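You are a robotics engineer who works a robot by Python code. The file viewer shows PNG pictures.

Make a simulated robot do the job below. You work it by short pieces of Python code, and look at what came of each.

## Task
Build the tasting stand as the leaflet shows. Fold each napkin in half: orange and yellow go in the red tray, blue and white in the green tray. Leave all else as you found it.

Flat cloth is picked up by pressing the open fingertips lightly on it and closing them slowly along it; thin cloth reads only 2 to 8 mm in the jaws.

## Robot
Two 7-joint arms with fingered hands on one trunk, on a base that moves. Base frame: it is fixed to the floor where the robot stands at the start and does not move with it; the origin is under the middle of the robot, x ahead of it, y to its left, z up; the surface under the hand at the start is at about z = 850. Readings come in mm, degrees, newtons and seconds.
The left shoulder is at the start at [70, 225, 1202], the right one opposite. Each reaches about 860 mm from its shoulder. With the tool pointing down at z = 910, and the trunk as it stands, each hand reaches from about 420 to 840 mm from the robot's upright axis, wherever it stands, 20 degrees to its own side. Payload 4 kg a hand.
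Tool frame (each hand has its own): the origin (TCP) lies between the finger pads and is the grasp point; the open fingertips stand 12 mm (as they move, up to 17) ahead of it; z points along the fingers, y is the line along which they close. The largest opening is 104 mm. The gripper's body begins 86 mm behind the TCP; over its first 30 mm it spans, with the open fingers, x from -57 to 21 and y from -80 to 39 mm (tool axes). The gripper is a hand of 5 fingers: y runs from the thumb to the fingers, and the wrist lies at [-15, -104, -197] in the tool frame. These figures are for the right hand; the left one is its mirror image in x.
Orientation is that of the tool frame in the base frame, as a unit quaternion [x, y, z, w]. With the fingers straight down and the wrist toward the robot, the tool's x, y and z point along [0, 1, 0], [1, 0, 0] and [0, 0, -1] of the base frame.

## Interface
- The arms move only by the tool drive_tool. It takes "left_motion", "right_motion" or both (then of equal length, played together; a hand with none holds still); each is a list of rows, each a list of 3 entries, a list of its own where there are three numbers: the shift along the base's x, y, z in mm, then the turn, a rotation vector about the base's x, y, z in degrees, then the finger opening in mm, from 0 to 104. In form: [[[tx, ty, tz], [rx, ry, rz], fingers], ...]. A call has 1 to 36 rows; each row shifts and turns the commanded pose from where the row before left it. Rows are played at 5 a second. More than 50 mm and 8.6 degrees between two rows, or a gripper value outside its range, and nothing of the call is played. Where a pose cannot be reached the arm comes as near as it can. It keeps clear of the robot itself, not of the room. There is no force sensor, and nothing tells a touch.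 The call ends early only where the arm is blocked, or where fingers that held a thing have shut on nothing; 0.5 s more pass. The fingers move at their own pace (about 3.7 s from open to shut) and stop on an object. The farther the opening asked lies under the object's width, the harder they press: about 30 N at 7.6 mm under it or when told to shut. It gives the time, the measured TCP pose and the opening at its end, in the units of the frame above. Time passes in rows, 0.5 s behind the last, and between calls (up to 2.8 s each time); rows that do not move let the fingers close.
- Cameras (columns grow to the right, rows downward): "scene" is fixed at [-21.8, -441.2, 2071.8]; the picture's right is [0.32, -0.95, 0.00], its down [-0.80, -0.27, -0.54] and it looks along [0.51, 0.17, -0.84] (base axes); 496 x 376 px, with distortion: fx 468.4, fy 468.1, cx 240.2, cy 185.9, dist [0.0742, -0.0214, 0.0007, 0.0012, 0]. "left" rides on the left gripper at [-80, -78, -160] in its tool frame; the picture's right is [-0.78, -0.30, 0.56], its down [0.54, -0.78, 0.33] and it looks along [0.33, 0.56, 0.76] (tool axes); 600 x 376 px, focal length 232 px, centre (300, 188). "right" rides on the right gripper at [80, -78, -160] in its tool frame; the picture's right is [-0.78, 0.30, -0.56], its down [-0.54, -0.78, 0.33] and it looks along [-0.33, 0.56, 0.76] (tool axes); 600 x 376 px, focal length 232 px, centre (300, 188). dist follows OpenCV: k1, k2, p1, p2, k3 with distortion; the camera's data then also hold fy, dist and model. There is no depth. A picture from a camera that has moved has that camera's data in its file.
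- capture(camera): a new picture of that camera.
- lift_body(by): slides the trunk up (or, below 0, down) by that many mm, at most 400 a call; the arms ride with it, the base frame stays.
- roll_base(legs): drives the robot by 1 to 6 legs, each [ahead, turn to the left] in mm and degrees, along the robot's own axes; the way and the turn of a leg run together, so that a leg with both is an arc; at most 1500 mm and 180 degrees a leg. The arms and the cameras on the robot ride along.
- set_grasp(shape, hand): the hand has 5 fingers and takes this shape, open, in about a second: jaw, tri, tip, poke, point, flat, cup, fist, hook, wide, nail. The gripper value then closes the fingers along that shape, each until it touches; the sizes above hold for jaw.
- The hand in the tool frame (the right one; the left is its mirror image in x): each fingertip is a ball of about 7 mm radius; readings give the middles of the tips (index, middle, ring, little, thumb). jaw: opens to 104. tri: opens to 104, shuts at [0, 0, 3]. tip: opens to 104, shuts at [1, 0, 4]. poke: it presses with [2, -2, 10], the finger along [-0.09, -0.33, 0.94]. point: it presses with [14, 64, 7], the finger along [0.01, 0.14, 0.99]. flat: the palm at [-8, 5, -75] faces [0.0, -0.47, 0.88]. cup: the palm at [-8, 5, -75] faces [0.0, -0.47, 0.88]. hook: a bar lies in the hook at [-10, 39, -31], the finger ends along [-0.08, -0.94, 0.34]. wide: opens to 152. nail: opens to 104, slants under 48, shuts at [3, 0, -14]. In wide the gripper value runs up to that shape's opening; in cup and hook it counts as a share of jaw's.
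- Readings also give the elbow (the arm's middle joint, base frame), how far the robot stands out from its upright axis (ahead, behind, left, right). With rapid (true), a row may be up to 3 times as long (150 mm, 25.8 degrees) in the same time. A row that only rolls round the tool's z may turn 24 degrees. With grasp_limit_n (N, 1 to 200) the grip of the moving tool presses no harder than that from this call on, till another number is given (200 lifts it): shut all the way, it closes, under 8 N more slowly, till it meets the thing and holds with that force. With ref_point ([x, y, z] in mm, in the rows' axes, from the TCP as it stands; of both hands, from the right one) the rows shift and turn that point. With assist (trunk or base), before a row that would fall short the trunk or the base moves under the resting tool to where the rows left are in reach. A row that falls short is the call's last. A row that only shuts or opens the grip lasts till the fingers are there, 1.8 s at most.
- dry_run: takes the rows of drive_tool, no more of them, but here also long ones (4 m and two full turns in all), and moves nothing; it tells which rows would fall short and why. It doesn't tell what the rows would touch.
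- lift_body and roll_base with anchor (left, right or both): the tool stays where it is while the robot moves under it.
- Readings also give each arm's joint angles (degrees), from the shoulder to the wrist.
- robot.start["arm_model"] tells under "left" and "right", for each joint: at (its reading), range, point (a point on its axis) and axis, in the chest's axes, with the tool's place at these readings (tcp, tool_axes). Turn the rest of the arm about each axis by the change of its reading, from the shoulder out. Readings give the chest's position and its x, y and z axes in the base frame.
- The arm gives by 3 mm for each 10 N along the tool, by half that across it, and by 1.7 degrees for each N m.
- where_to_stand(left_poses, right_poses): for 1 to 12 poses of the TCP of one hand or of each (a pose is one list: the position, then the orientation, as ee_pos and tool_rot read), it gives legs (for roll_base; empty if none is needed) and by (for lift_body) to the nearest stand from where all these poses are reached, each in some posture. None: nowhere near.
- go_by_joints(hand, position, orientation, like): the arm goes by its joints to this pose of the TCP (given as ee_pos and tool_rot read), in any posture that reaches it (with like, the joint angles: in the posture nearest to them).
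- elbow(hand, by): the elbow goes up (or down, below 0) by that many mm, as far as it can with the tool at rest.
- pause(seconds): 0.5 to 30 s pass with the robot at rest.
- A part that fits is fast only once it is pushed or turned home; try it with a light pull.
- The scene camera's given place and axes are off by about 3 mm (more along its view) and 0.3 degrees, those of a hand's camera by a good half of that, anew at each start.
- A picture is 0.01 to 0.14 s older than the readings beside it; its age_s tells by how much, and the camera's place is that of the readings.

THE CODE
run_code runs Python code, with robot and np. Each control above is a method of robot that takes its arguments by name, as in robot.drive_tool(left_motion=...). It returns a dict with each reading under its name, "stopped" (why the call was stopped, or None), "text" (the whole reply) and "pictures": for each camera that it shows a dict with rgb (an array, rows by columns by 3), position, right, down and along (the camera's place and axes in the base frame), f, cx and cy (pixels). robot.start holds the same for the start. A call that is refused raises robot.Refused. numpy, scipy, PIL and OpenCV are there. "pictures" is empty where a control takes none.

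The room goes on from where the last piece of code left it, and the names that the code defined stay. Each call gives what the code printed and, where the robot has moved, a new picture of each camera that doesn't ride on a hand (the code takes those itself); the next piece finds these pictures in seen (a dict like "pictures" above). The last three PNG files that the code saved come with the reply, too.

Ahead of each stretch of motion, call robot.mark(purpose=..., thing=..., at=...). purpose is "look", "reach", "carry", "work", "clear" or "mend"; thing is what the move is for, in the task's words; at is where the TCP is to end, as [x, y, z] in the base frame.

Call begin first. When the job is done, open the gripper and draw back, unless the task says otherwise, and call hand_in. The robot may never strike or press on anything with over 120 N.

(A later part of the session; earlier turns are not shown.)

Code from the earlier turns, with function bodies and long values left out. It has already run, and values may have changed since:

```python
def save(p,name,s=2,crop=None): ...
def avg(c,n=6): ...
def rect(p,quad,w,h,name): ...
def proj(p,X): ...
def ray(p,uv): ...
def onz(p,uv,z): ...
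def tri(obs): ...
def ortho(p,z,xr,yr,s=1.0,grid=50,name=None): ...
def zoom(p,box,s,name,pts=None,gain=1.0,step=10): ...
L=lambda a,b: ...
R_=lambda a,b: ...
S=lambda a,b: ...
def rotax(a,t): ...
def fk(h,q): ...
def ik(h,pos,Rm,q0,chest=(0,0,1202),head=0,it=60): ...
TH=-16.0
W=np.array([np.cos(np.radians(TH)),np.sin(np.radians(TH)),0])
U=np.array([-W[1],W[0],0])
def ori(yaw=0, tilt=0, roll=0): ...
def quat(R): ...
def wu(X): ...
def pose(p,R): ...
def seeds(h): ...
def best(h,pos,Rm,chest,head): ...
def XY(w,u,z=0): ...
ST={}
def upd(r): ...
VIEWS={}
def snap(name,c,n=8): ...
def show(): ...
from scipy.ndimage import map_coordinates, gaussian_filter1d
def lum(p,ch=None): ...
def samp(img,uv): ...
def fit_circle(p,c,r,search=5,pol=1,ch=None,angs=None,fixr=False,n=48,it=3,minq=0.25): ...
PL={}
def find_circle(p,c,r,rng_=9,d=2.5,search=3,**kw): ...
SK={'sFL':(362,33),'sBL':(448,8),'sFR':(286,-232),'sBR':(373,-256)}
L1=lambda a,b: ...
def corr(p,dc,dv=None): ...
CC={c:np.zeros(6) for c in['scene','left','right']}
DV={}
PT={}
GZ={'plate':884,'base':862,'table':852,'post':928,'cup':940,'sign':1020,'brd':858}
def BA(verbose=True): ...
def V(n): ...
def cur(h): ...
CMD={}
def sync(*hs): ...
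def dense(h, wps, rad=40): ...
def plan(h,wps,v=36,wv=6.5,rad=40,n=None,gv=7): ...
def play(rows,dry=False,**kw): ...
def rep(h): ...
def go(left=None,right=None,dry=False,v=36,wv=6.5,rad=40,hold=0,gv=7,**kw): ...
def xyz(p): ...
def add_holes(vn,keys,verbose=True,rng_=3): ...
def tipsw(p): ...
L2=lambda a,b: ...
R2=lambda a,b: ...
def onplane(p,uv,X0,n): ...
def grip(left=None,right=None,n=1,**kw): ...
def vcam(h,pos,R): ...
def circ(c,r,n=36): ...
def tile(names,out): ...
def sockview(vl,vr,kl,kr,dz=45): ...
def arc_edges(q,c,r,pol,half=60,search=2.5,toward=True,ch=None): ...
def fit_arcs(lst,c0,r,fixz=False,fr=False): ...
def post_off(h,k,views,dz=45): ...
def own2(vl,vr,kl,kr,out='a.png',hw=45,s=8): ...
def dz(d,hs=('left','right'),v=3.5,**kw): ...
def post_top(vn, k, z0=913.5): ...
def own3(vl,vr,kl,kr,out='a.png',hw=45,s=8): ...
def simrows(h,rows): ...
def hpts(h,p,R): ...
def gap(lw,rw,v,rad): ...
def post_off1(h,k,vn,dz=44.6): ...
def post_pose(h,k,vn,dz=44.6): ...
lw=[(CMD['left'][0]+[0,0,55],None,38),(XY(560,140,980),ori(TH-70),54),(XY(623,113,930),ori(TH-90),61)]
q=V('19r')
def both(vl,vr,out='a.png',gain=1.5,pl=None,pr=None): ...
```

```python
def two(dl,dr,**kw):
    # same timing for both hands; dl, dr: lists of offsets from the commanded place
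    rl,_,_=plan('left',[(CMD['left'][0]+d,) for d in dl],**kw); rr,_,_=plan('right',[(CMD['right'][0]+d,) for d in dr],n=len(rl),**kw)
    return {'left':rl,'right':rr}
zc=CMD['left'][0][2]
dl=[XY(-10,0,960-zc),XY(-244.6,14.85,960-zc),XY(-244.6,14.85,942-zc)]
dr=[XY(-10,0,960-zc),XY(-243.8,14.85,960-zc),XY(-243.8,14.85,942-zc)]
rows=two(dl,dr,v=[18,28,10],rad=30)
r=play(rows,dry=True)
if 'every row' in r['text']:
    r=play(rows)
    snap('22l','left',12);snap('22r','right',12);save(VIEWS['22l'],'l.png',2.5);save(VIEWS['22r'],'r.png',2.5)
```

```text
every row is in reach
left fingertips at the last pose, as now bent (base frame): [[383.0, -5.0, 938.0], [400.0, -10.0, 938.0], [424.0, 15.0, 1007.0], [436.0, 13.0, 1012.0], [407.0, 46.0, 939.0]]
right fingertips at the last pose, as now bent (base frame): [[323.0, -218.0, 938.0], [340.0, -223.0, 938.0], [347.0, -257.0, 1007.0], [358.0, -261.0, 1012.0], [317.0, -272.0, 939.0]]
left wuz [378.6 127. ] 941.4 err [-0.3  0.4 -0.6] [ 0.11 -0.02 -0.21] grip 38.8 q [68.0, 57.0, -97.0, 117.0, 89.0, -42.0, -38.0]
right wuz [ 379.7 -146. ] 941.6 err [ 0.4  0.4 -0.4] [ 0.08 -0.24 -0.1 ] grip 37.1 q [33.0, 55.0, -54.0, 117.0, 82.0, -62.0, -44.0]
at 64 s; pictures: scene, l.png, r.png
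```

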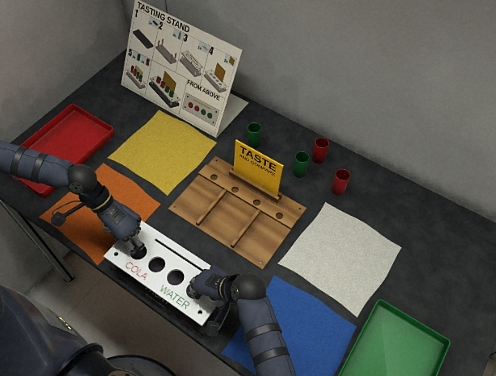

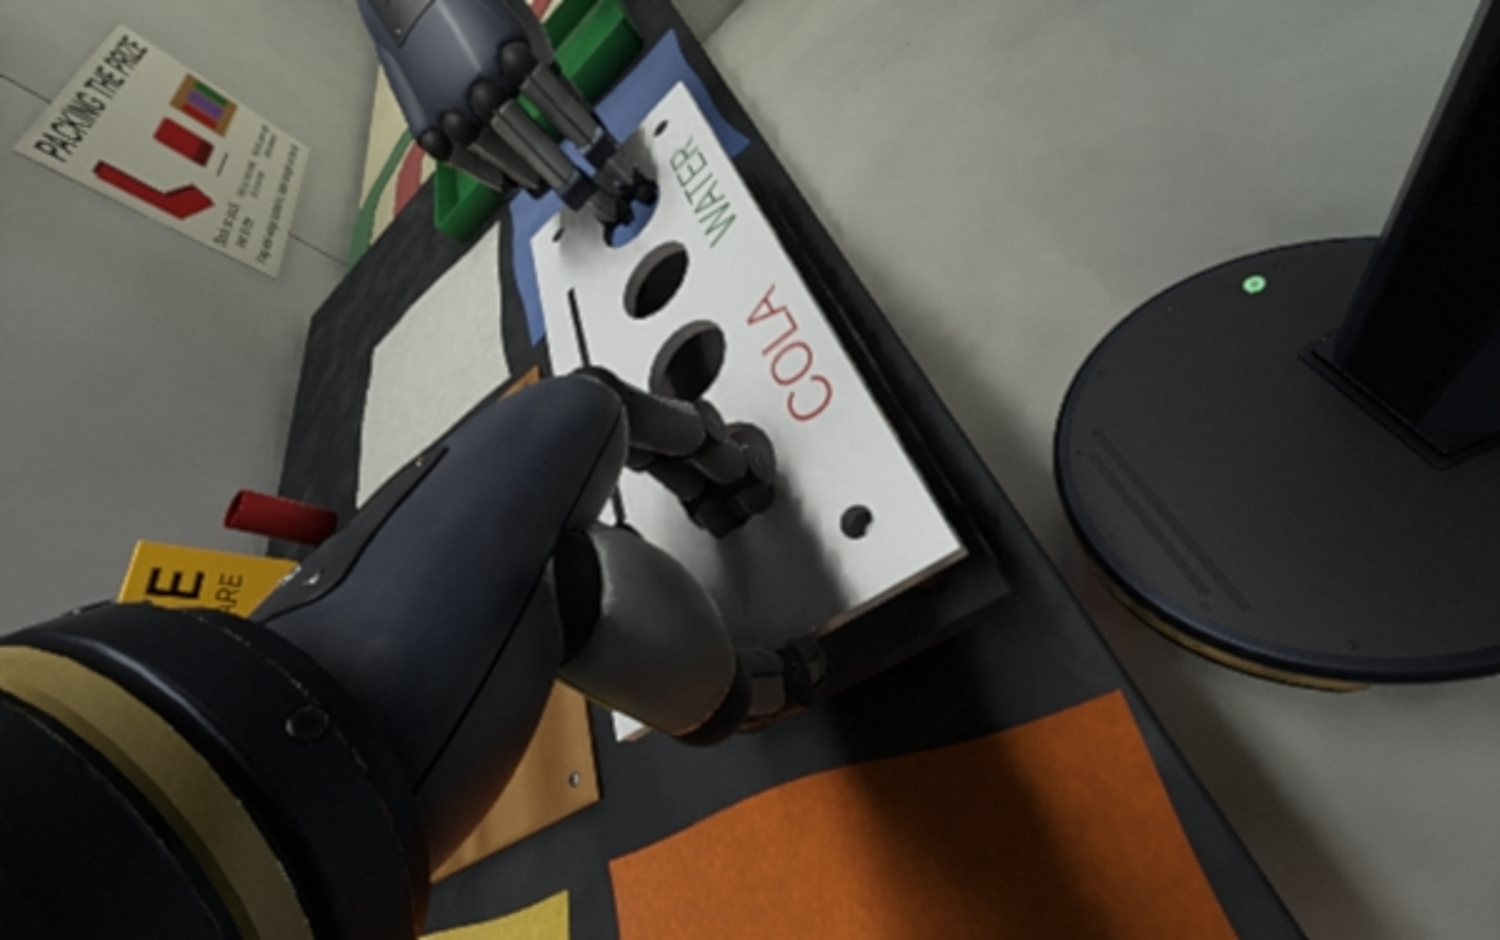

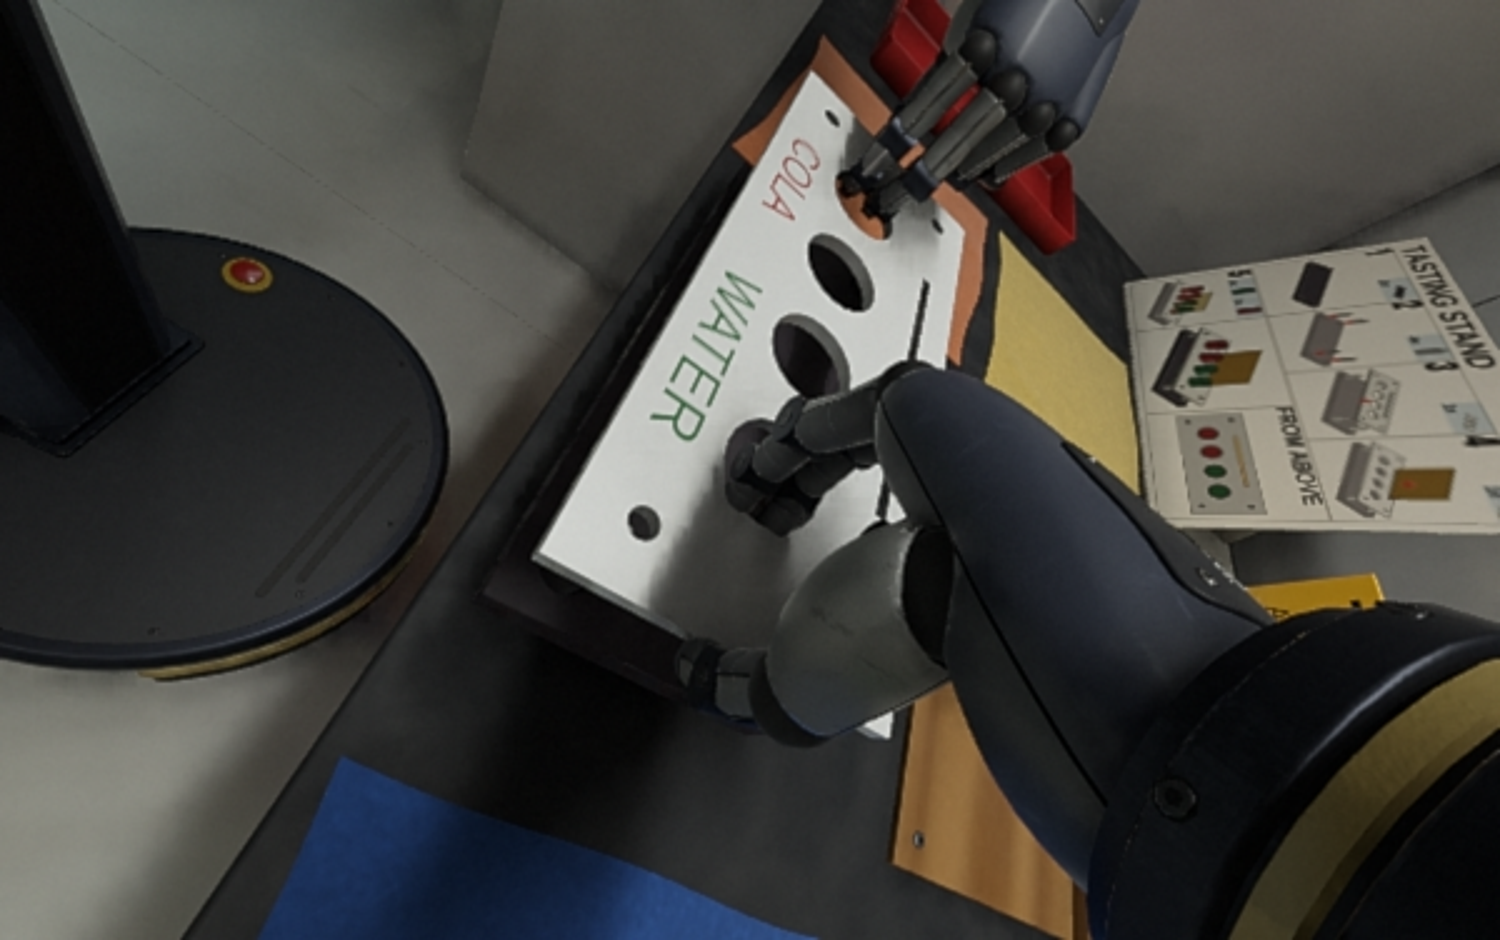

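```python
zt=942.5
for vn,ks in[('22l',['hFL','H1','H2','hFR']),('22r',['hFR','H2','H1','hFL'])]:
    for k in ks:
        c=PT[k]+XY(-244.2,14.85); c[2]=zt
        f=fit_circle(V(vn),c,5.2 if k[0]=='h' else 21.6,3,minq=0.1); print(vn,k,wu(f['c']),round(f['r'],2),round(f['rms'],2),f['n'])
for vn,k in[('14r','sFR'),('12l','sFL'),('17r','sBR'),('19l','sBL')]:
    f=fit_circle(V(vn),[*PT[k][:2],914],10,3,pol=-1); print(vn,k,wu(f['c']),round(f['r'],2),round(f['rms'],2),f['n'])
for j,(vn,k) in enumerate([('22l','sFL'),('22r','sFR')]):
    q=V(vn);c=np.array([*PT[k][:2],930]);u=proj(q,c).round().astype(int)
    zoom(q,(u[0]-20,u[1]-20,u[0]+20,u[1]+20),16,'t%d.jpg'%j,gain=1.8,pts=proj(q,np.vstack([circ(c,3,12),circ(c+[0,0,12.5],5.2,24)])))
tile(['t0.jpg','t1.jpg'],'a.png')
```

```text
22l hFL [341.7 126.2] 5.32 0.35 48
22l H1 [378.9  20.3] 21.21 0.48 41
22l H2 [379.7 -41.7] 21.33 0.34 48
22l hFR [ 343.5 -149.1] 4.72 0.38 48
22r hFR [ 343.1 -147.3] 5.41 0.16 48
22r H2 [378.7 -41.7] 21.27 0.34 41
22r H1 [378.6  19.8] 21.39 0.33 48
22r hFL [341.1 125.6] 5.06 0.43 48
14r sFR [ 341.7 -146.1] 10.04 0.06 48
12l sFL [341.7 126.1] 10.11 0.07 36
17r sBR [ 434.3 -147.5] 9.97 0.09 40
19l sBL [433.7 127.9] 9.99 0.06 24
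at 64 s; pictures: a.png
```

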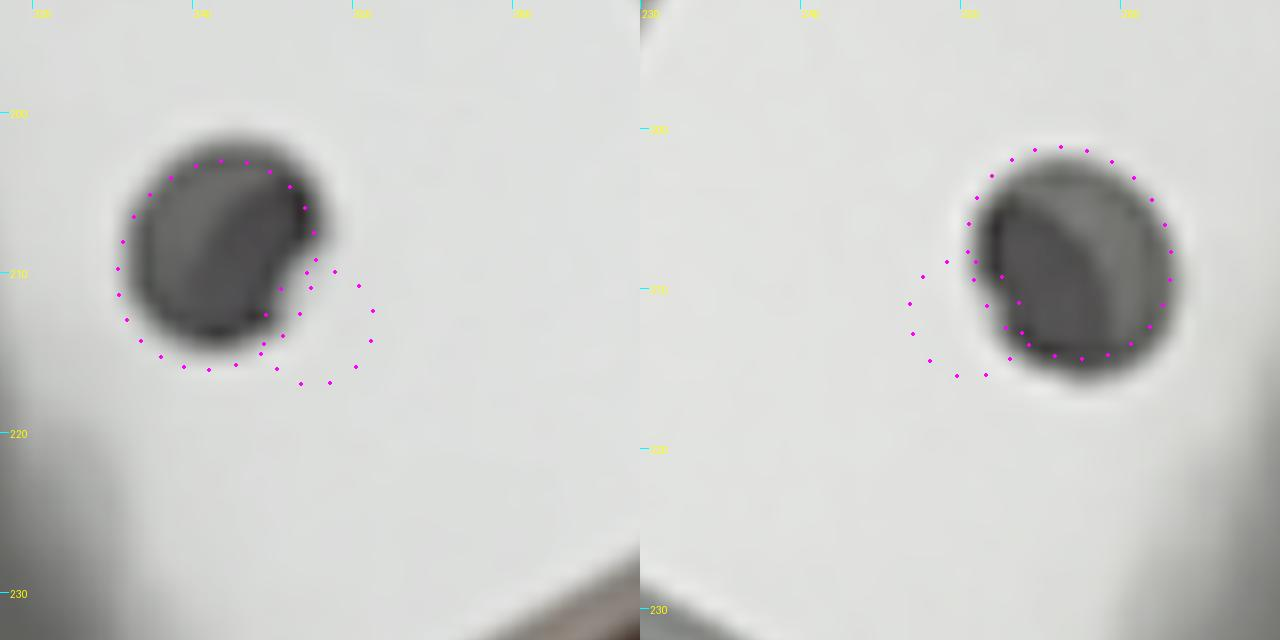

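```python
robot.mark(purpose='work',thing='top plate',at=xyz(XY(379,-146,919)))
r=play(two([XY(0.6,0.6,-3),XY(0.6,0.6,-15)],[XY(-0.3,0.6,-3),XY(-0.3,0.6,-15)],v=3,rad=0))
snap('23l','left');snap('23r','right');both('23l','23r')
```

```text
left wuz [379.7 127.3] 926.9 err [ 0.1  0.  -0.1] [ 0.11 -0.02 -0.21] grip 38.9 q [68.0, 56.0, -99.0, 116.0, 89.0, -40.0, -39.0]
right wuz [ 379.4 -145.9] 926.7 err [ 0.3 -0.  -0.3] [ 0.1  -0.13 -0.1 ] grip 37.1 q [32.0, 54.0, -55.0, 116.0, 81.0, -61.0, -45.0]
at 66 s; pictures: scene, a.png
```

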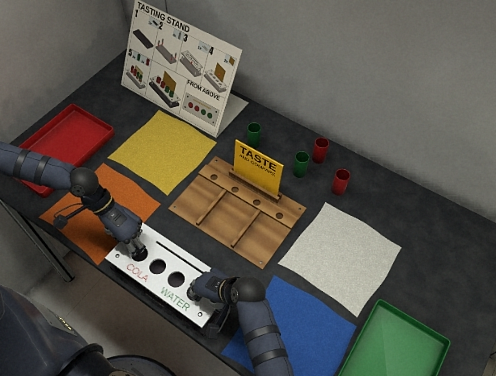

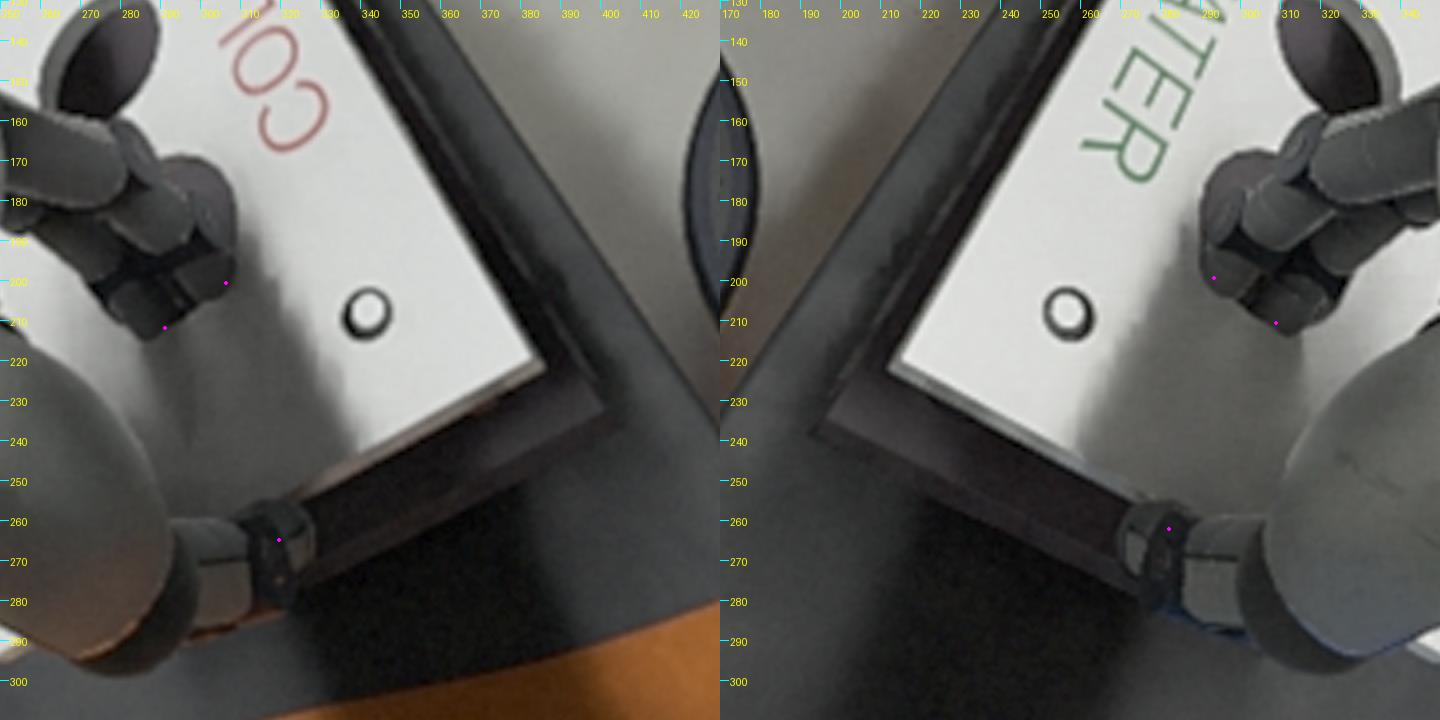

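```python
r=dz(-10.5,v=3)
snap('24l','left');snap('24r','right');both('24l','24r')
save(VIEWS['24l'],'l.png',2)
```

```text
left wuz [379.4 127.1] 918.5 err [-0.3 -0.1  2. ] [-0.02 -0.11 -0.21] grip 39.1 q [67.0, 56.0, -100.0, 115.0, 89.0, -39.0, -40.0]
right wuz [ 379.4 -145.8] 918.7 err [0.3 0.1 2.2] [ 0.07 -0.36 -0.1 ] grip 37.2 q [31.0, 54.0, -55.0, 115.0, 81.0, -60.0, -46.0]
at 67 s; pictures: scene, a.png, l.png
```

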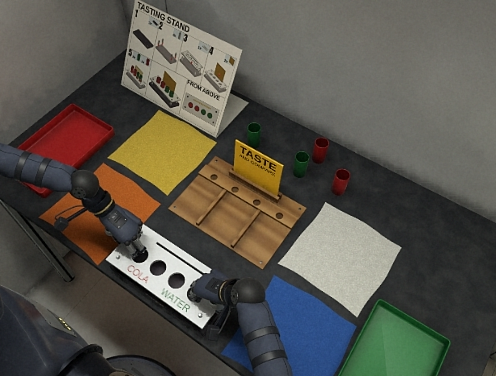

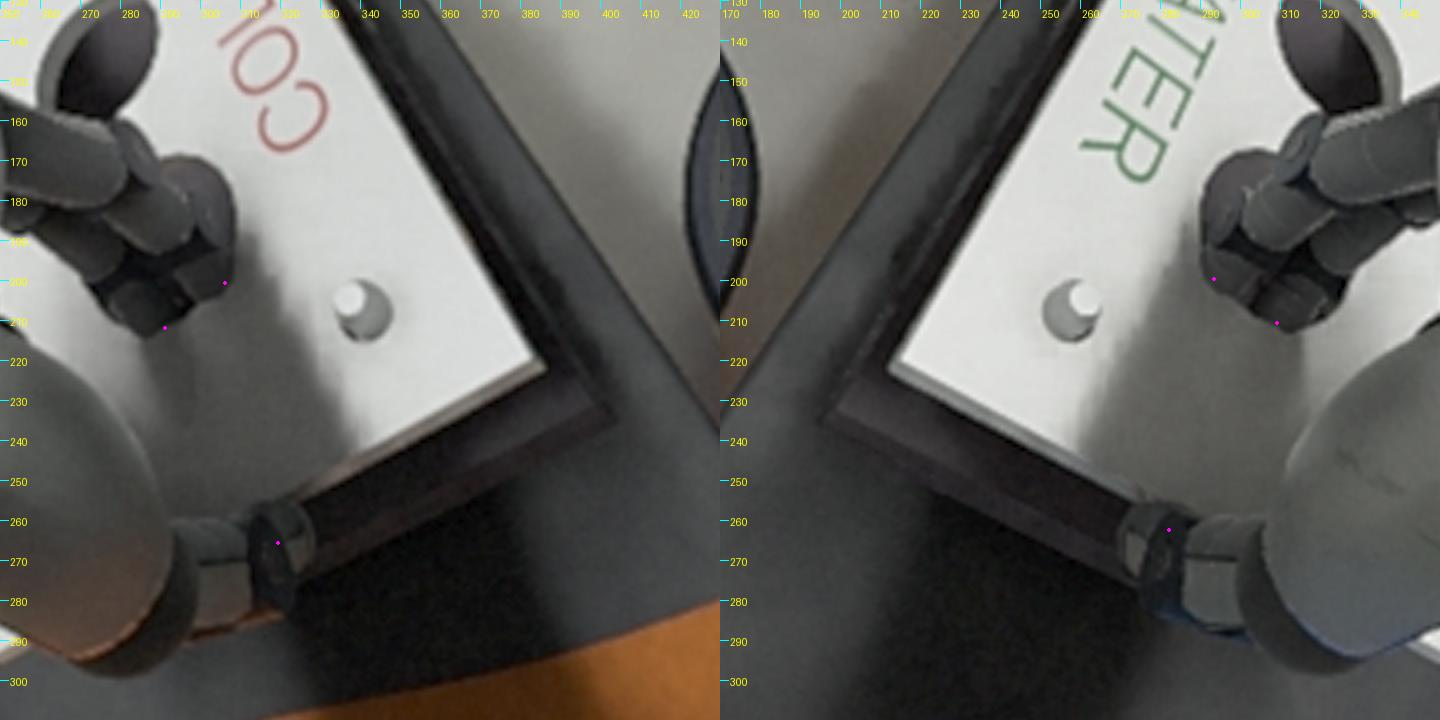

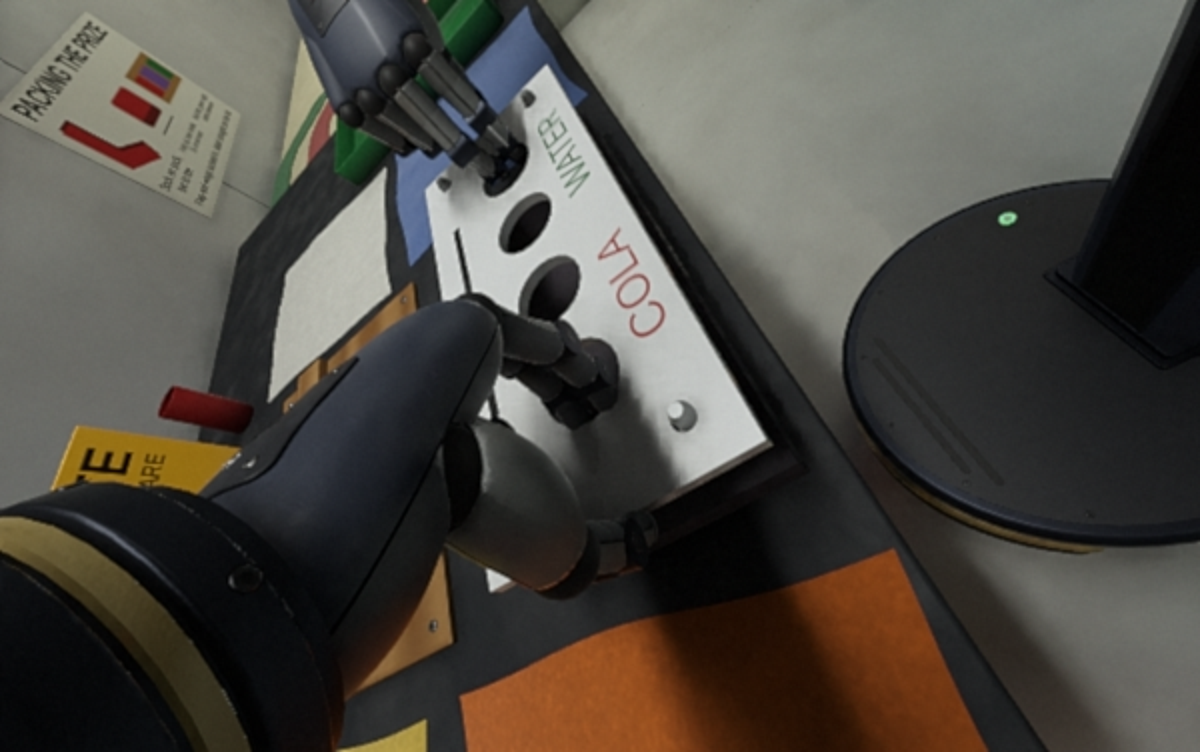

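```python
def chest(D,hz): return XY(D,0,hz)
for t in(0,3,5):
    for hz in(1260,1312):
        print('sign tilt',t,hz,[ (b[0],b[1][3],b[1][5]) if b else None for b in [best('right',p,ori(TH,t),chest(0,hz),TH) for p in(XY(772,-25,1000),XY(432,-10,1075),XY(432,-10,1017))]])
for hz in(1260,1312,1380):
  for nm,h,u in[('H0','right',83),('H1','right',21),('H2','left',-41),('H3','left',-103)]:
    print('place',hz,nm,h,[ (b[0],b[1].tolist()) if b else None for b in [best(h,XY(379,u,z),ori(TH,15),chest(0,hz),TH) for z in(943,1000)]])
print('column',tri([(V('22l'),np.array([1297,355])/2.5),(V('22r'),np.array([65,460])/2.5)]),tri([(V('22l'),np.array([1442,470])/2.5),(V('22r'),np.array([205,345])/2.5)]))
for k,vs in[('g1',['2l','0l']),('g2',['2r','2l','0r']),('r1',['2r','0r']),('r2',['0r','1r','1l'])]:
    for vn in vs:
        f=fit_circle(V(vn),PT[k],20,3,pol=-1,ch=[0,1,0] if k[0]=='g' else [1,0,0]); print(k,vn,wu(f['c']),round(f['r'],2),round(f['rms'],2),f['n'])
```

```text
sign tilt 0 1260 [(19, np.float64(30.0), np.float64(-60.0)), (2, np.float64(126.0), np.float64(-113.0)), (6, np.float64(125.0), np.float64(-109.0))]
sign tilt 0 1312 [(16, np.float64(22.0), np.float64(-53.0)), (5, np.float64(126.0), np.float64(-110.0)), (11, np.float64(123.0), np.float64(-104.0))]
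sign tilt 3 1260 [(22, np.float64(37.0), np.float64(-60.0)), (2, np.float64(128.0), np.float64(-113.0)), (6, np.float64(127.0), np.float64(-109.0))]
sign tilt 3 1312 [(20, np.float64(31.0), np.float64(-53.0)), (5, np.float64(127.0), np.float64(-110.0)), (11, np.float64(124.0), np.float64(-104.0))]
sign tilt 5 1260 [(24, np.float64(41.0), np.float64(-59.0)), (2, np.float64(129.0), np.float64(-113.0)), (5, np.float64(128.0), np.float64(-110.0))]
sign tilt 5 1312 [(22, np.float64(35.0), np.float64(-53.0)), (5, np.float64(128.0), np.float64(-110.0)), (11, np.float64(125.0), np.float64(-104.0))]
place 1260 H0 right [(16, [6.0, -7.0, -63.0, 118.0, -43.0, -95.0, 47.0]), (8, [14.0, -10.0, -64.0, 122.0, -40.0, -107.0, 43.0])]
place 1260 H1 right [(16, [1.0, 0.0, -56.0, 128.0, -40.0, -93.0, 41.0]), (7, [14.0, -1.0, -60.0, 132.0, -35.0, -108.0, 41.0])]
place 1260 H2 left [(19, [2.0, -3.0, -58.0, 125.0, -42.0, -93.0, 42.0]), (7, [14.0, -4.0, -62.0, 129.0, -37.0, -108.0, 42.0])]
place 1260 H3 left [(13, [7.0, -10.0, -64.0, 114.0, -44.0, -95.0, 48.0]), (8, [15.0, -13.0, -65.0, 118.0, -41.0, -107.0, 44.0])]
place 1312 H0 right [(17, [-1.0, -6.0, -59.0, 112.0, -46.0, -84.0, 49.0]), (16, [7.0, -7.0, -63.0, 118.0, -43.0, -96.0, 46.0])]
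place 1312 H1 right [(22, [-7.0, 0.0, -52.0, 122.0, -43.0, -79.0, 43.0]), (16, [5.0, 2.0, -58.0, 128.0, -38.0, -96.0, 44.0])]
place 1312 H2 left [(23, [-3.0, -0.0, -56.0, 119.0, -44.0, -83.0, 47.0]), (19, [5.0, -1.0, -60.0, 125.0, -40.0, -96.0, 44.0])]
place 1312 H3 left [(14, [-0.0, -9.0, -60.0, 109.0, -48.0, -84.0, 50.0]), (13, [7.0, -10.0, -64.0, 114.0, -44.0, -96.0, 47.0])]
place 1380 H0 right [(25, [17.0, 5.0, -78.0, 103.0, -33.0, -90.0, 75.0]), (17, [-3.0, -6.0, -58.0, 111.0, -47.0, -81.0, 50.0])]
place 1380 H1 right [(29, [13.0, 15.0, -73.0, 112.0, -33.0, -86.0, 73.0]), (24, [-6.0, 2.0, -53.0, 120.0, -42.0, -80.0, 46.0])]
place 1380 H2 left [(27, [14.0, 12.0, -75.0, 109.0, -33.0, -88.0, 74.0]), (23, [-5.0, -0.0, -55.0, 117.0, -44.0, -80.0, 47.0])]
place 1380 H3 left [(25, [18.0, 2.0, -79.0, 99.0, -33.0, -90.0, 76.0]), (15, [24.0, 1.0, -80.0, 107.0, -28.0, -100.0, 73.0])]
column (array([-73.9, -72.8, 253.6]), array([-0.19,  0.24, -0.17, -0.2 ])) (array([-25.5,  99. , 255. ]), array([-0.25,  0.32, -0.3 , -0.37]))
g1 2l [909.1  72.3] 21.93 0.38 48
g1 0l [908.8  72.4] 22.51 0.6 48
g2 2r [ 897.  -110.1] 21.71 0.33 48
g2 2l [ 897.2 -110.4] 21.9 0.29 36
g2 0r [ 896.9 -109.6] 22.62 0.63 46
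r1 2r [ 979.3 -132.4] 23.0 0.61 45
r1 0r [ 979.3 -131.7] 24.05 0.67 39
r2 0r [ 908.8 -240.1] 22.29 0.51 33
r2 1r [ 908.9 -240. ] 22.9 0.57 46
r2 1l [ 909.  -240.1] 23.1 0.56 46
at 67 s; pictures: none, as the robot has not moved
```

```python
robot.mark(purpose='clear',thing='top plate',at=xyz(CMD['right'][0]+[0,0,45]))
r=grip(60,59)
R3=ori(TH,3)
lw=[(CMD['left'][0]+[0,0,48],None,60),(XY(490,190,985),None,56)]
rw=[(CMD['right'][0]+[0,0,48],None,59),(XY(600,-110,1060),ori(TH+35,2),42),(XY(735,-32,1066),R3,30),(XY(772,-25,1045),R3,28)]
v={'left':[12,12],'right':[14,36,30,14]}
print(gap(lw,rw,v,25))
r=go(lw,rw,v=v,rad=25,dry=True)
if 'every row' in r['text']:
    robot.mark(purpose='reach',thing='sign',at=xyz(XY(772,-25,1000)))
    r=go(lw,rw,v=v,rad=25)
    snap('25l','left',12);snap('25r','right');snap('25s','scene');save(VIEWS['25l'],'l.png',2.5);save(VIEWS['25r'],'r.png',2.5)
```

```text
left wuz [379.3 127.2] 916.4 err [-0.3  0.  -0.1] [ 0.11 -0.02 -0.32] grip 59.3 q [66.0, 55.0, -100.0, 115.0, 89.0, -39.0, -40.0]
right wuz [ 379.3 -145.7] 916.2 err [ 0.2  0.2 -0.3] [ 0.08 -0.24  0.02] grip 59.3 q [31.0, 54.0, -55.0, 114.0, 80.0, -60.0, -46.0]
left [[-9.3, 35.3, 4.4], [9.2, 36.7, 4.1], [25.1, -5.7, -57.8], [37.1, -8.5, -63.1], [0.4, -38.1, 2.8]]
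right [[8.9, 35.9, 3.9], [-7.9, 35.6, 4.0], [-25.4, -8.0, -56.0], [-36.0, -8.1, -61.0], [0.3, -36.9, 2.2]]
[273, 273, 273, 272, 271, 273, 276, 282, 287, 293, 300, 300, 293, 281, 271, 266, 265, 268, 270, 270, 270, 270]
every row is in reach
left fingertips at the last pose, as now bent (base frame): [[504.0, 16.0, 980.0], [521.0, 10.0, 980.0], [549.0, 47.0, 1042.0], [561.0, 45.0, 1047.0], [535.0, 84.0, 981.0]]
right fingertips at the last pose, as now bent (base frame): [[772.0, -238.0, 1043.0], [768.0, -254.0, 1043.0], [719.0, -257.0, 1101.0], [714.0, -269.0, 1107.0], [699.0, -226.0, 1040.0]]
left wuz [489.6 190.2] 984.7 err [-0.3  0.3 -0.3] [ 0.11 -0.02 -0.32] grip 56.4 q [73.0, 55.0, -90.0, 96.0, 112.0, -56.0, -62.0]
right wuz [771.8 -24.6] 1045.3 err [-0.1  0.4  0.3] [-0.13  0.15  0.06] grip 28.4 q [73.0, -3.0, -57.0, 36.0, 29.0, -61.0, 38.0]
at 74 s; pictures: scene, l.png, r.png
```

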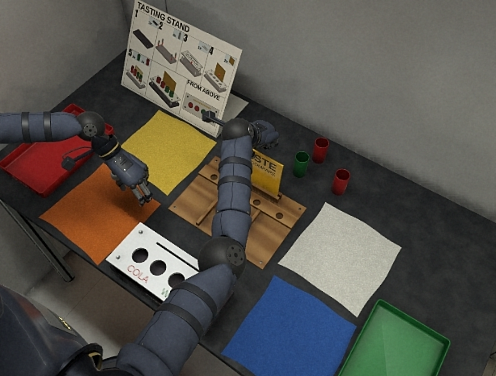

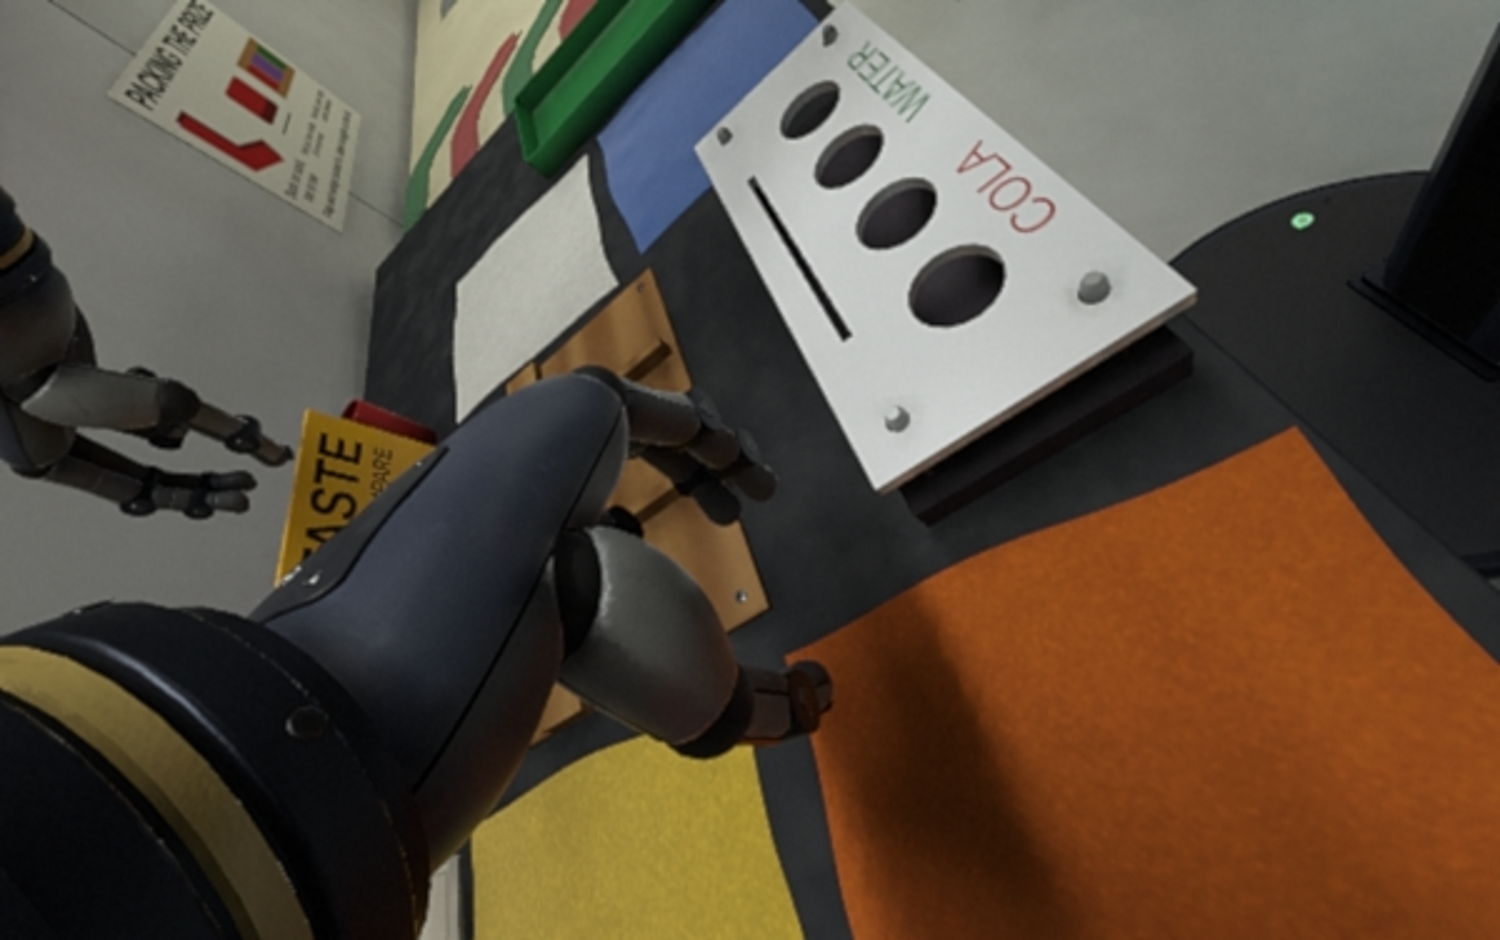

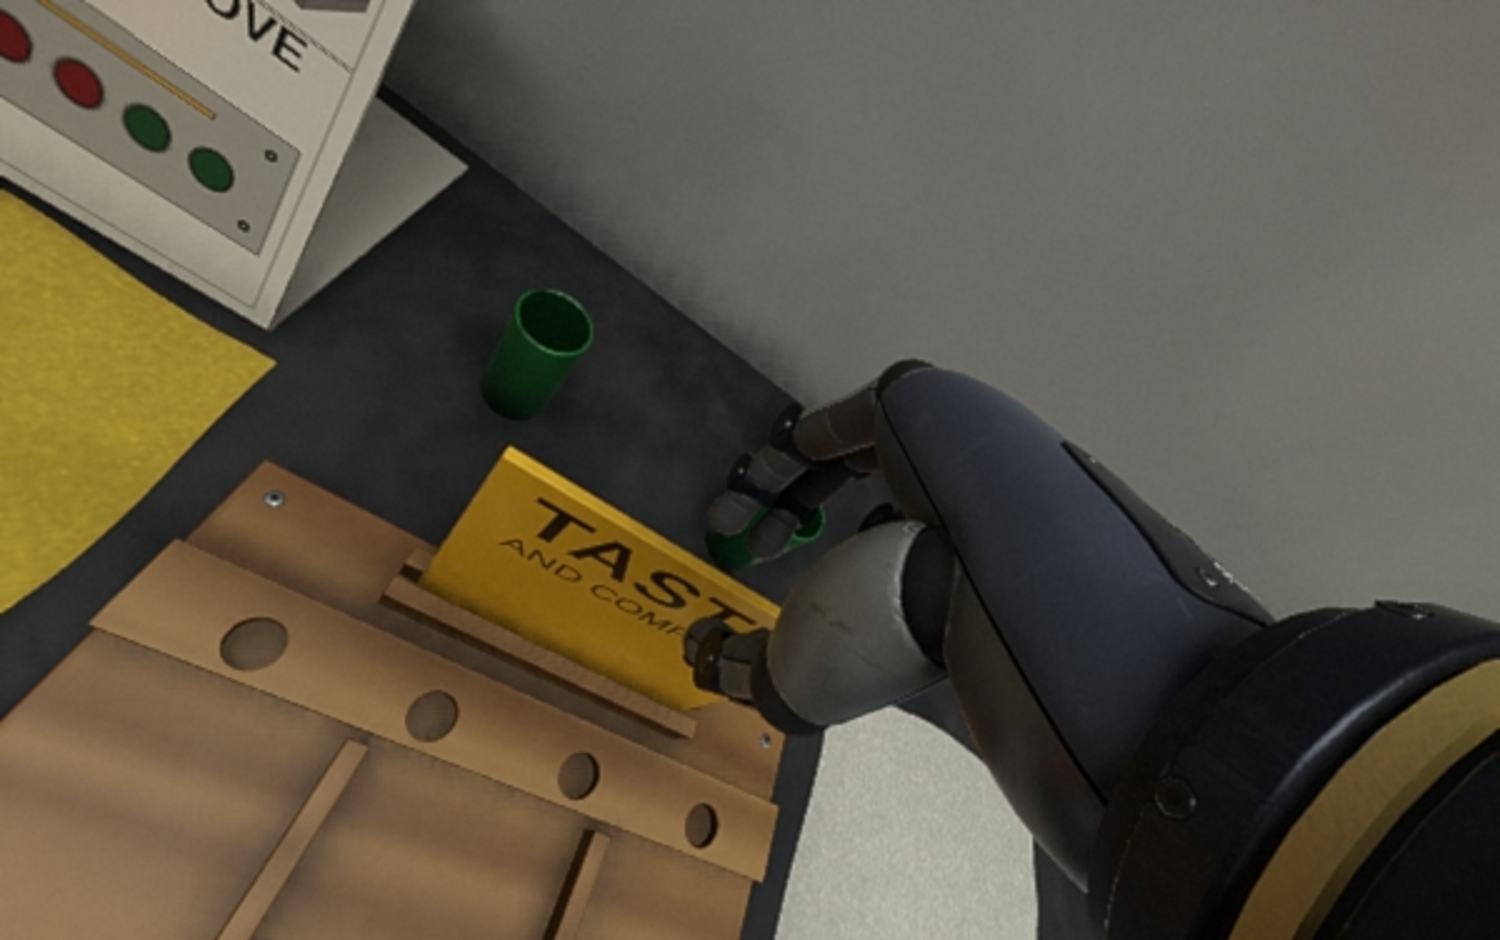

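```python
def prof(q,A,B,d,rng_=6,ch=None,n=40,step=0.1):
    s=np.arange(-rng_,rng_+1e-6,step); t=np.linspace(0,1,n)
    X=(A+(B-A)*t[:,None])[:,None]+s[None,:,None]*d
    return s,samp(lum(q,ch),proj(q,X)).mean(0)
def edges(q,A,B,d,rng_=6,ch=None,thr=0.25):
    s,v=prof(q,A,B,d,rng_,ch); g=gaussian_filter1d(v,1.5,order=1,mode='nearest')*10; a=np.abs(g)
    return [(round(s[i],2),round(g[i],1)) for i in range(1,len(s)-1) if a[i]>=a[i-1] and a[i]>a[i+1] and a[i]>thr*a.max()]
print('sign top')
for vn,us in[('25r',[(50,30),(20,0)]),('2r',[(20,0),(-80,-100)]),('2l',[(50,30),(-40,-60)]),('14l',[(-80,-100)]),('12r',[(50,30)])]:
    for a,b in us: print(vn,a,edges(V(vn),XY(772,a,1016.6),XY(772,b,1016.6),W,7,ch=[.5,.5,0]))
print('sign ends')
for vn,u in[('25r',54.5),('12r',54.5),('14l',-105),('2r',-105),('2l',54.5)]: print(vn,u,edges(V(vn),XY(770,u,1005),XY(770,u,960),U,5,ch=[.5,.5,-.5]))
print('slot before')
for vn,a,b in[('2l',30,0),('2l',-40,-70),('2r',-40,-70),('12r',20,-10),('14l',-40,-70)]: print(vn,a,edges(V(vn),XY(676.5,a,880.3),XY(676.5,b,880.3),W,6))
for vn,u in[('2l',55.8),('2r',-105.8),('12r',55.8),('14l',-105.8)]: print(vn,u,edges(V(vn),XY(675.5,u,880.3),XY(677.5,u,880.3),U,4))
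print('now')
for z in(919,920,921):
    for k in['H0','H1','H2','H3']:
        c=PT[k]+XY(-244.2,14.85); c[2]=z
        f=fit_circle(V('25l'),c,21.6,3,minq=0.1); print(z,k,wu(f['c']),round(f['r'],2),round(f['rms'],2),end=' | ')
    print()
for a,b in[(65,40),(-60,-85)]: print(edges(V('25l'),XY(432,a,920),XY(432,b,920),W,6))
```

```text
sign top
25r 50 [(np.float64(1.5), np.float64(-27.7)), (np.float64(3.3), np.float64(31.1))]
25r 20 [(np.float64(-6.0), np.float64(-26.6)), (np.float64(-4.4), np.float64(26.0)), (np.float64(1.3), np.float64(-7.6)), (np.float64(3.3), np.float64(30.3))]
2r 20 [(np.float64(-4.2), np.float64(51.9)), (np.float64(1.2), np.float64(-110.9))]
2r -80 [(np.float64(-4.4), np.float64(51.5)), (np.float64(0.9), np.float64(-92.3))]
2l 50 [(np.float64(-4.0), np.float64(41.4)), (np.float64(1.6), np.float64(-75.0))]
2l -40 [(np.float64(-4.1), np.float64(46.8)), (np.float64(1.4), np.float64(-88.9))]
14l -80 [(np.float64(5.1), np.float64(34.3))]
12r 50 [(np.float64(2.5), np.float64(38.8)), (np.float64(6.8), np.float64(-13.6))]
sign ends
25r 54.5 [(np.float64(0.7), np.float64(-52.3))]
12r 54.5 [(np.float64(-1.0), np.float64(-65.5))]
14l -105 [(np.float64(1.7), np.float64(67.8))]
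2r -105 [(np.float64(-0.5), np.float64(43.8))]
2l 54.5 [(np.float64(0.7), np.float64(-37.5))]
slot before
2l 30 [(np.float64(-2.9), np.float64(-62.3)), (np.float64(2.9), np.float64(76.0))]
2l -40 [(np.float64(-3.0), np.float64(-69.6)), (np.float64(2.8), np.float64(82.5))]
2r -40 [(np.float64(-3.2), np.float64(-79.8)), (np.float64(2.8), np.float64(98.6))]
12r 20 [(np.float64(-3.0), np.float64(-134.0)), (np.float64(3.0), np.float64(126.5))]
14l -40 [(np.float64(-3.1), np.float64(-114.4)), (np.float64(2.8), np.float64(109.3))]
2l 55.8 [(np.float64(0.1), np.float64(52.3))]
2r -105.8 [(np.float64(0.0), np.float64(-70.4))]
12r 55.8 [(np.float64(-1.2), np.float64(43.1)), (np.float64(0.3), np.float64(147.9))]
14l -105.8 [(np.float64(0.1), np.float64(-132.3))]
now
919 H0 [380.   81.8] 21.64 0.17 | 919 H1 [380.   19.4] 21.57 0.21 | 919 H2 [380. -43.] 21.47 0.21 | 919 H3 [ 380.  -105.6] 21.41 0.29 | 
920 H0 [380.1  82.6] 21.54 0.17 | 920 H1 [380.1  20.5] 21.47 0.2 | 920 H2 [380.1 -41.7] 21.38 0.21 | 920 H3 [ 380.1 -104. ] 21.32 0.29 | 
921 H0 [380.2  83.4] 21.45 0.17 | 921 H1 [380.2  21.6] 21.37 0.2 | 921 H2 [380.2 -40.3] 21.29 0.21 | 921 H3 [ 380.2 -102.4] 21.23 0.29 | 
[(np.float64(-1.4), np.float64(-83.4)), (np.float64(3.6), np.float64(80.7))]
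[(np.float64(-1.2), np.float64(-62.6)), (np.float64(3.4), np.float64(56.7))]
at 74 s; pictures: none, as the robot has not moved
```

```python
_e=edges
def edges(*a,**k): return [(float(x),float(y)) for x,y in _e(*a,**k)]
for vn,us in[('25r',[(52,35),(30,10),(5,-15),(-45,-65)]),('14l',[(-80,-100),(-20,-40)]),('12r',[(50,30)])]:
    for a,b in us: print(vn,a,edges(V(vn),XY(778,a,1016.6),XY(778,b,1016.6),W,9,ch=[.5,.5,0],thr=0.15))
q=V('25r');zoom(q,(150,165,330,300),7,'a.png',gain=1.3,pts=proj(q,np.array([XY(w,u,1016.6) for w in(775.3,780.6) for u in np.linspace(54.7,-104.7,17)]+[XY(769,54.7,z) for z in(857,880)])))
for w in (775,778):
  print(edges(q,XY(w,54.5,1010),XY(w-1,54.5,990),U,5,ch=[.5,.5,-.5]))
```

```text
25r 52 [(-4.6, -15.0), (-2.7, 15.7), (3.1, 54.4), (8.0, -98.5)]
25r 30 [(-4.5, -24.9), (-2.7, 44.6), (3.1, 43.7), (7.9, -84.0)]
25r 5 [(-3.1, 17.8), (2.9, 31.7), (7.9, -64.9)]
25r -45 [(-4.7, -18.9), (-2.8, 34.6), (2.8, 15.9), (7.8, -51.0)]
14l -80 [(-0.9, 34.3), (4.7, -63.8)]
14l -20 [(-0.8, 34.5), (4.7, -49.3)]
12r 50 [(-3.5, 38.8), (2.0, -63.9)]
[(0.7, -54.0)]
[(0.8, -53.8)]
at 74 s; pictures: a.png
```

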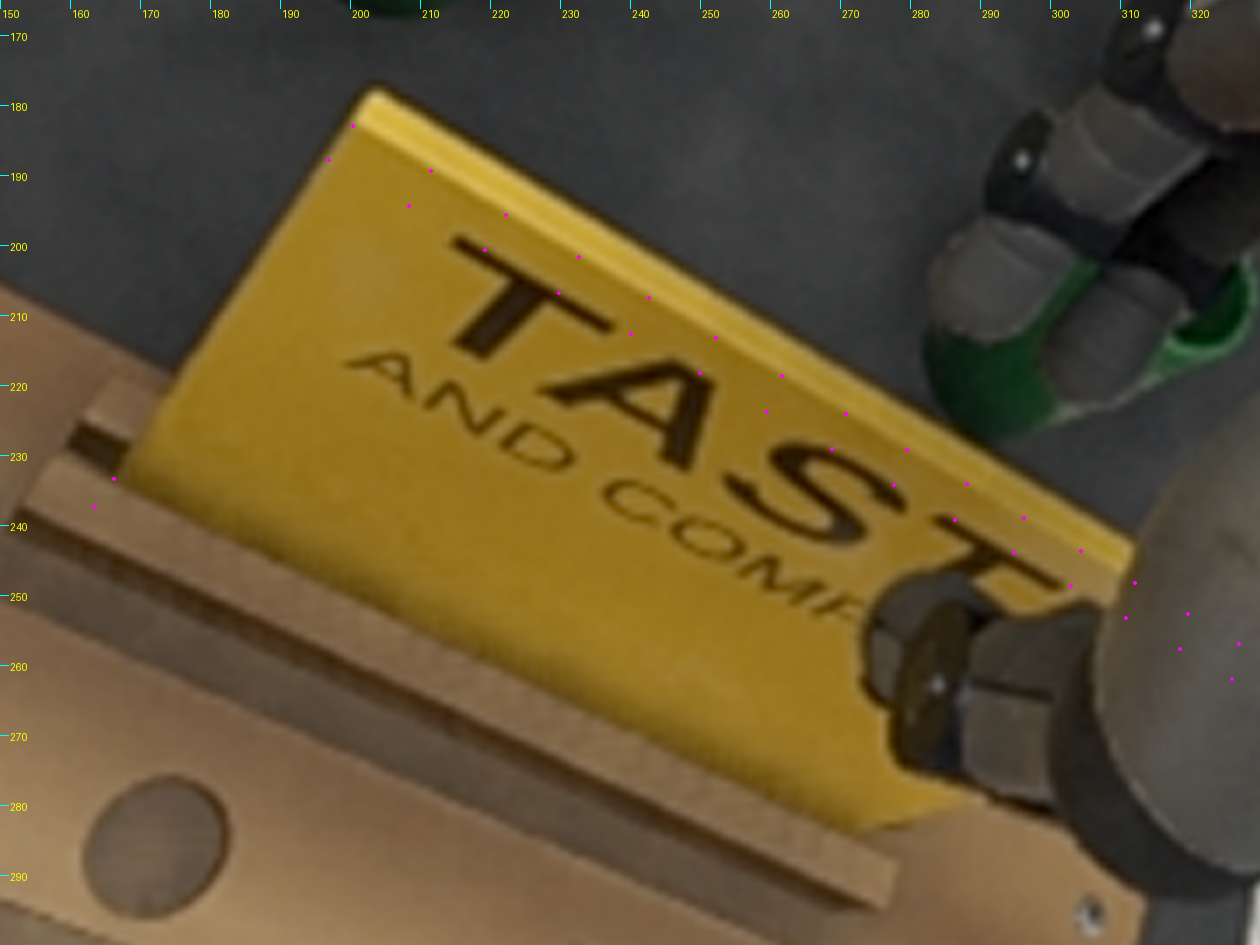

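```python
R2_=ori(TH,2)
rw=[(XY(777.5,-25.2,1026),R2_,28),(XY(777,-25.2,1003),R2_,24),(XY(770.8,-25.2,1003),R2_,13)]
r=go(right=rw,v=[12,10,2.5],rad=4,gv=4,dry=True)
if 'every row' in r['text']:
    r=go(right=rw,v=[12,10,2.5],rad=4,gv=4)
    r=grip(right=0,grasp_limit_n=20)
    snap('26r','right');q=V('26r');zoom(q,(130,130,360,300),6,'a.png',gain=1.3,pts=proj(q,np.array([XY(w,u,1016.6) for w in(768.1,773.1) for u in np.linspace(54.7,-104.7,17)]+[XY(768.1,54.7,z) for z in(857,880)])))
```

```text
every row is in reach
right fingertips at the last pose, as now bent (base frame): [[757.0, -233.0, 1000.0], [752.0, -251.0, 1000.0], [718.0, -257.0, 1058.0], [714.0, -269.0, 1064.0], [713.0, -230.0, 999.0]]
right wuz [770.8 -24.3] 1003.2 err [0.3 0.9 0.2] [-0.15 -0.19 -0.1 ] grip 15.0 q [75.0, -3.0, -74.0, 31.0, 43.0, -53.0, 42.0]
right wuz [770.8 -24.7] 1002.6 err [ 0.1  0.5 -0.4] [-0.13 -0.03 -0.1 ] grip 0.0 q [75.0, -3.0, -74.0, 30.0, 43.0, -53.0, 42.0]
right [[8.1, 6.9, 5.5], [-9.5, 6.6, 4.1], [-24.7, -7.5, -60.4], [-36.2, -7.1, -66.2], [-0.1, -6.4, 2.9]]
at 77 s; pictures: scene, a.png
```

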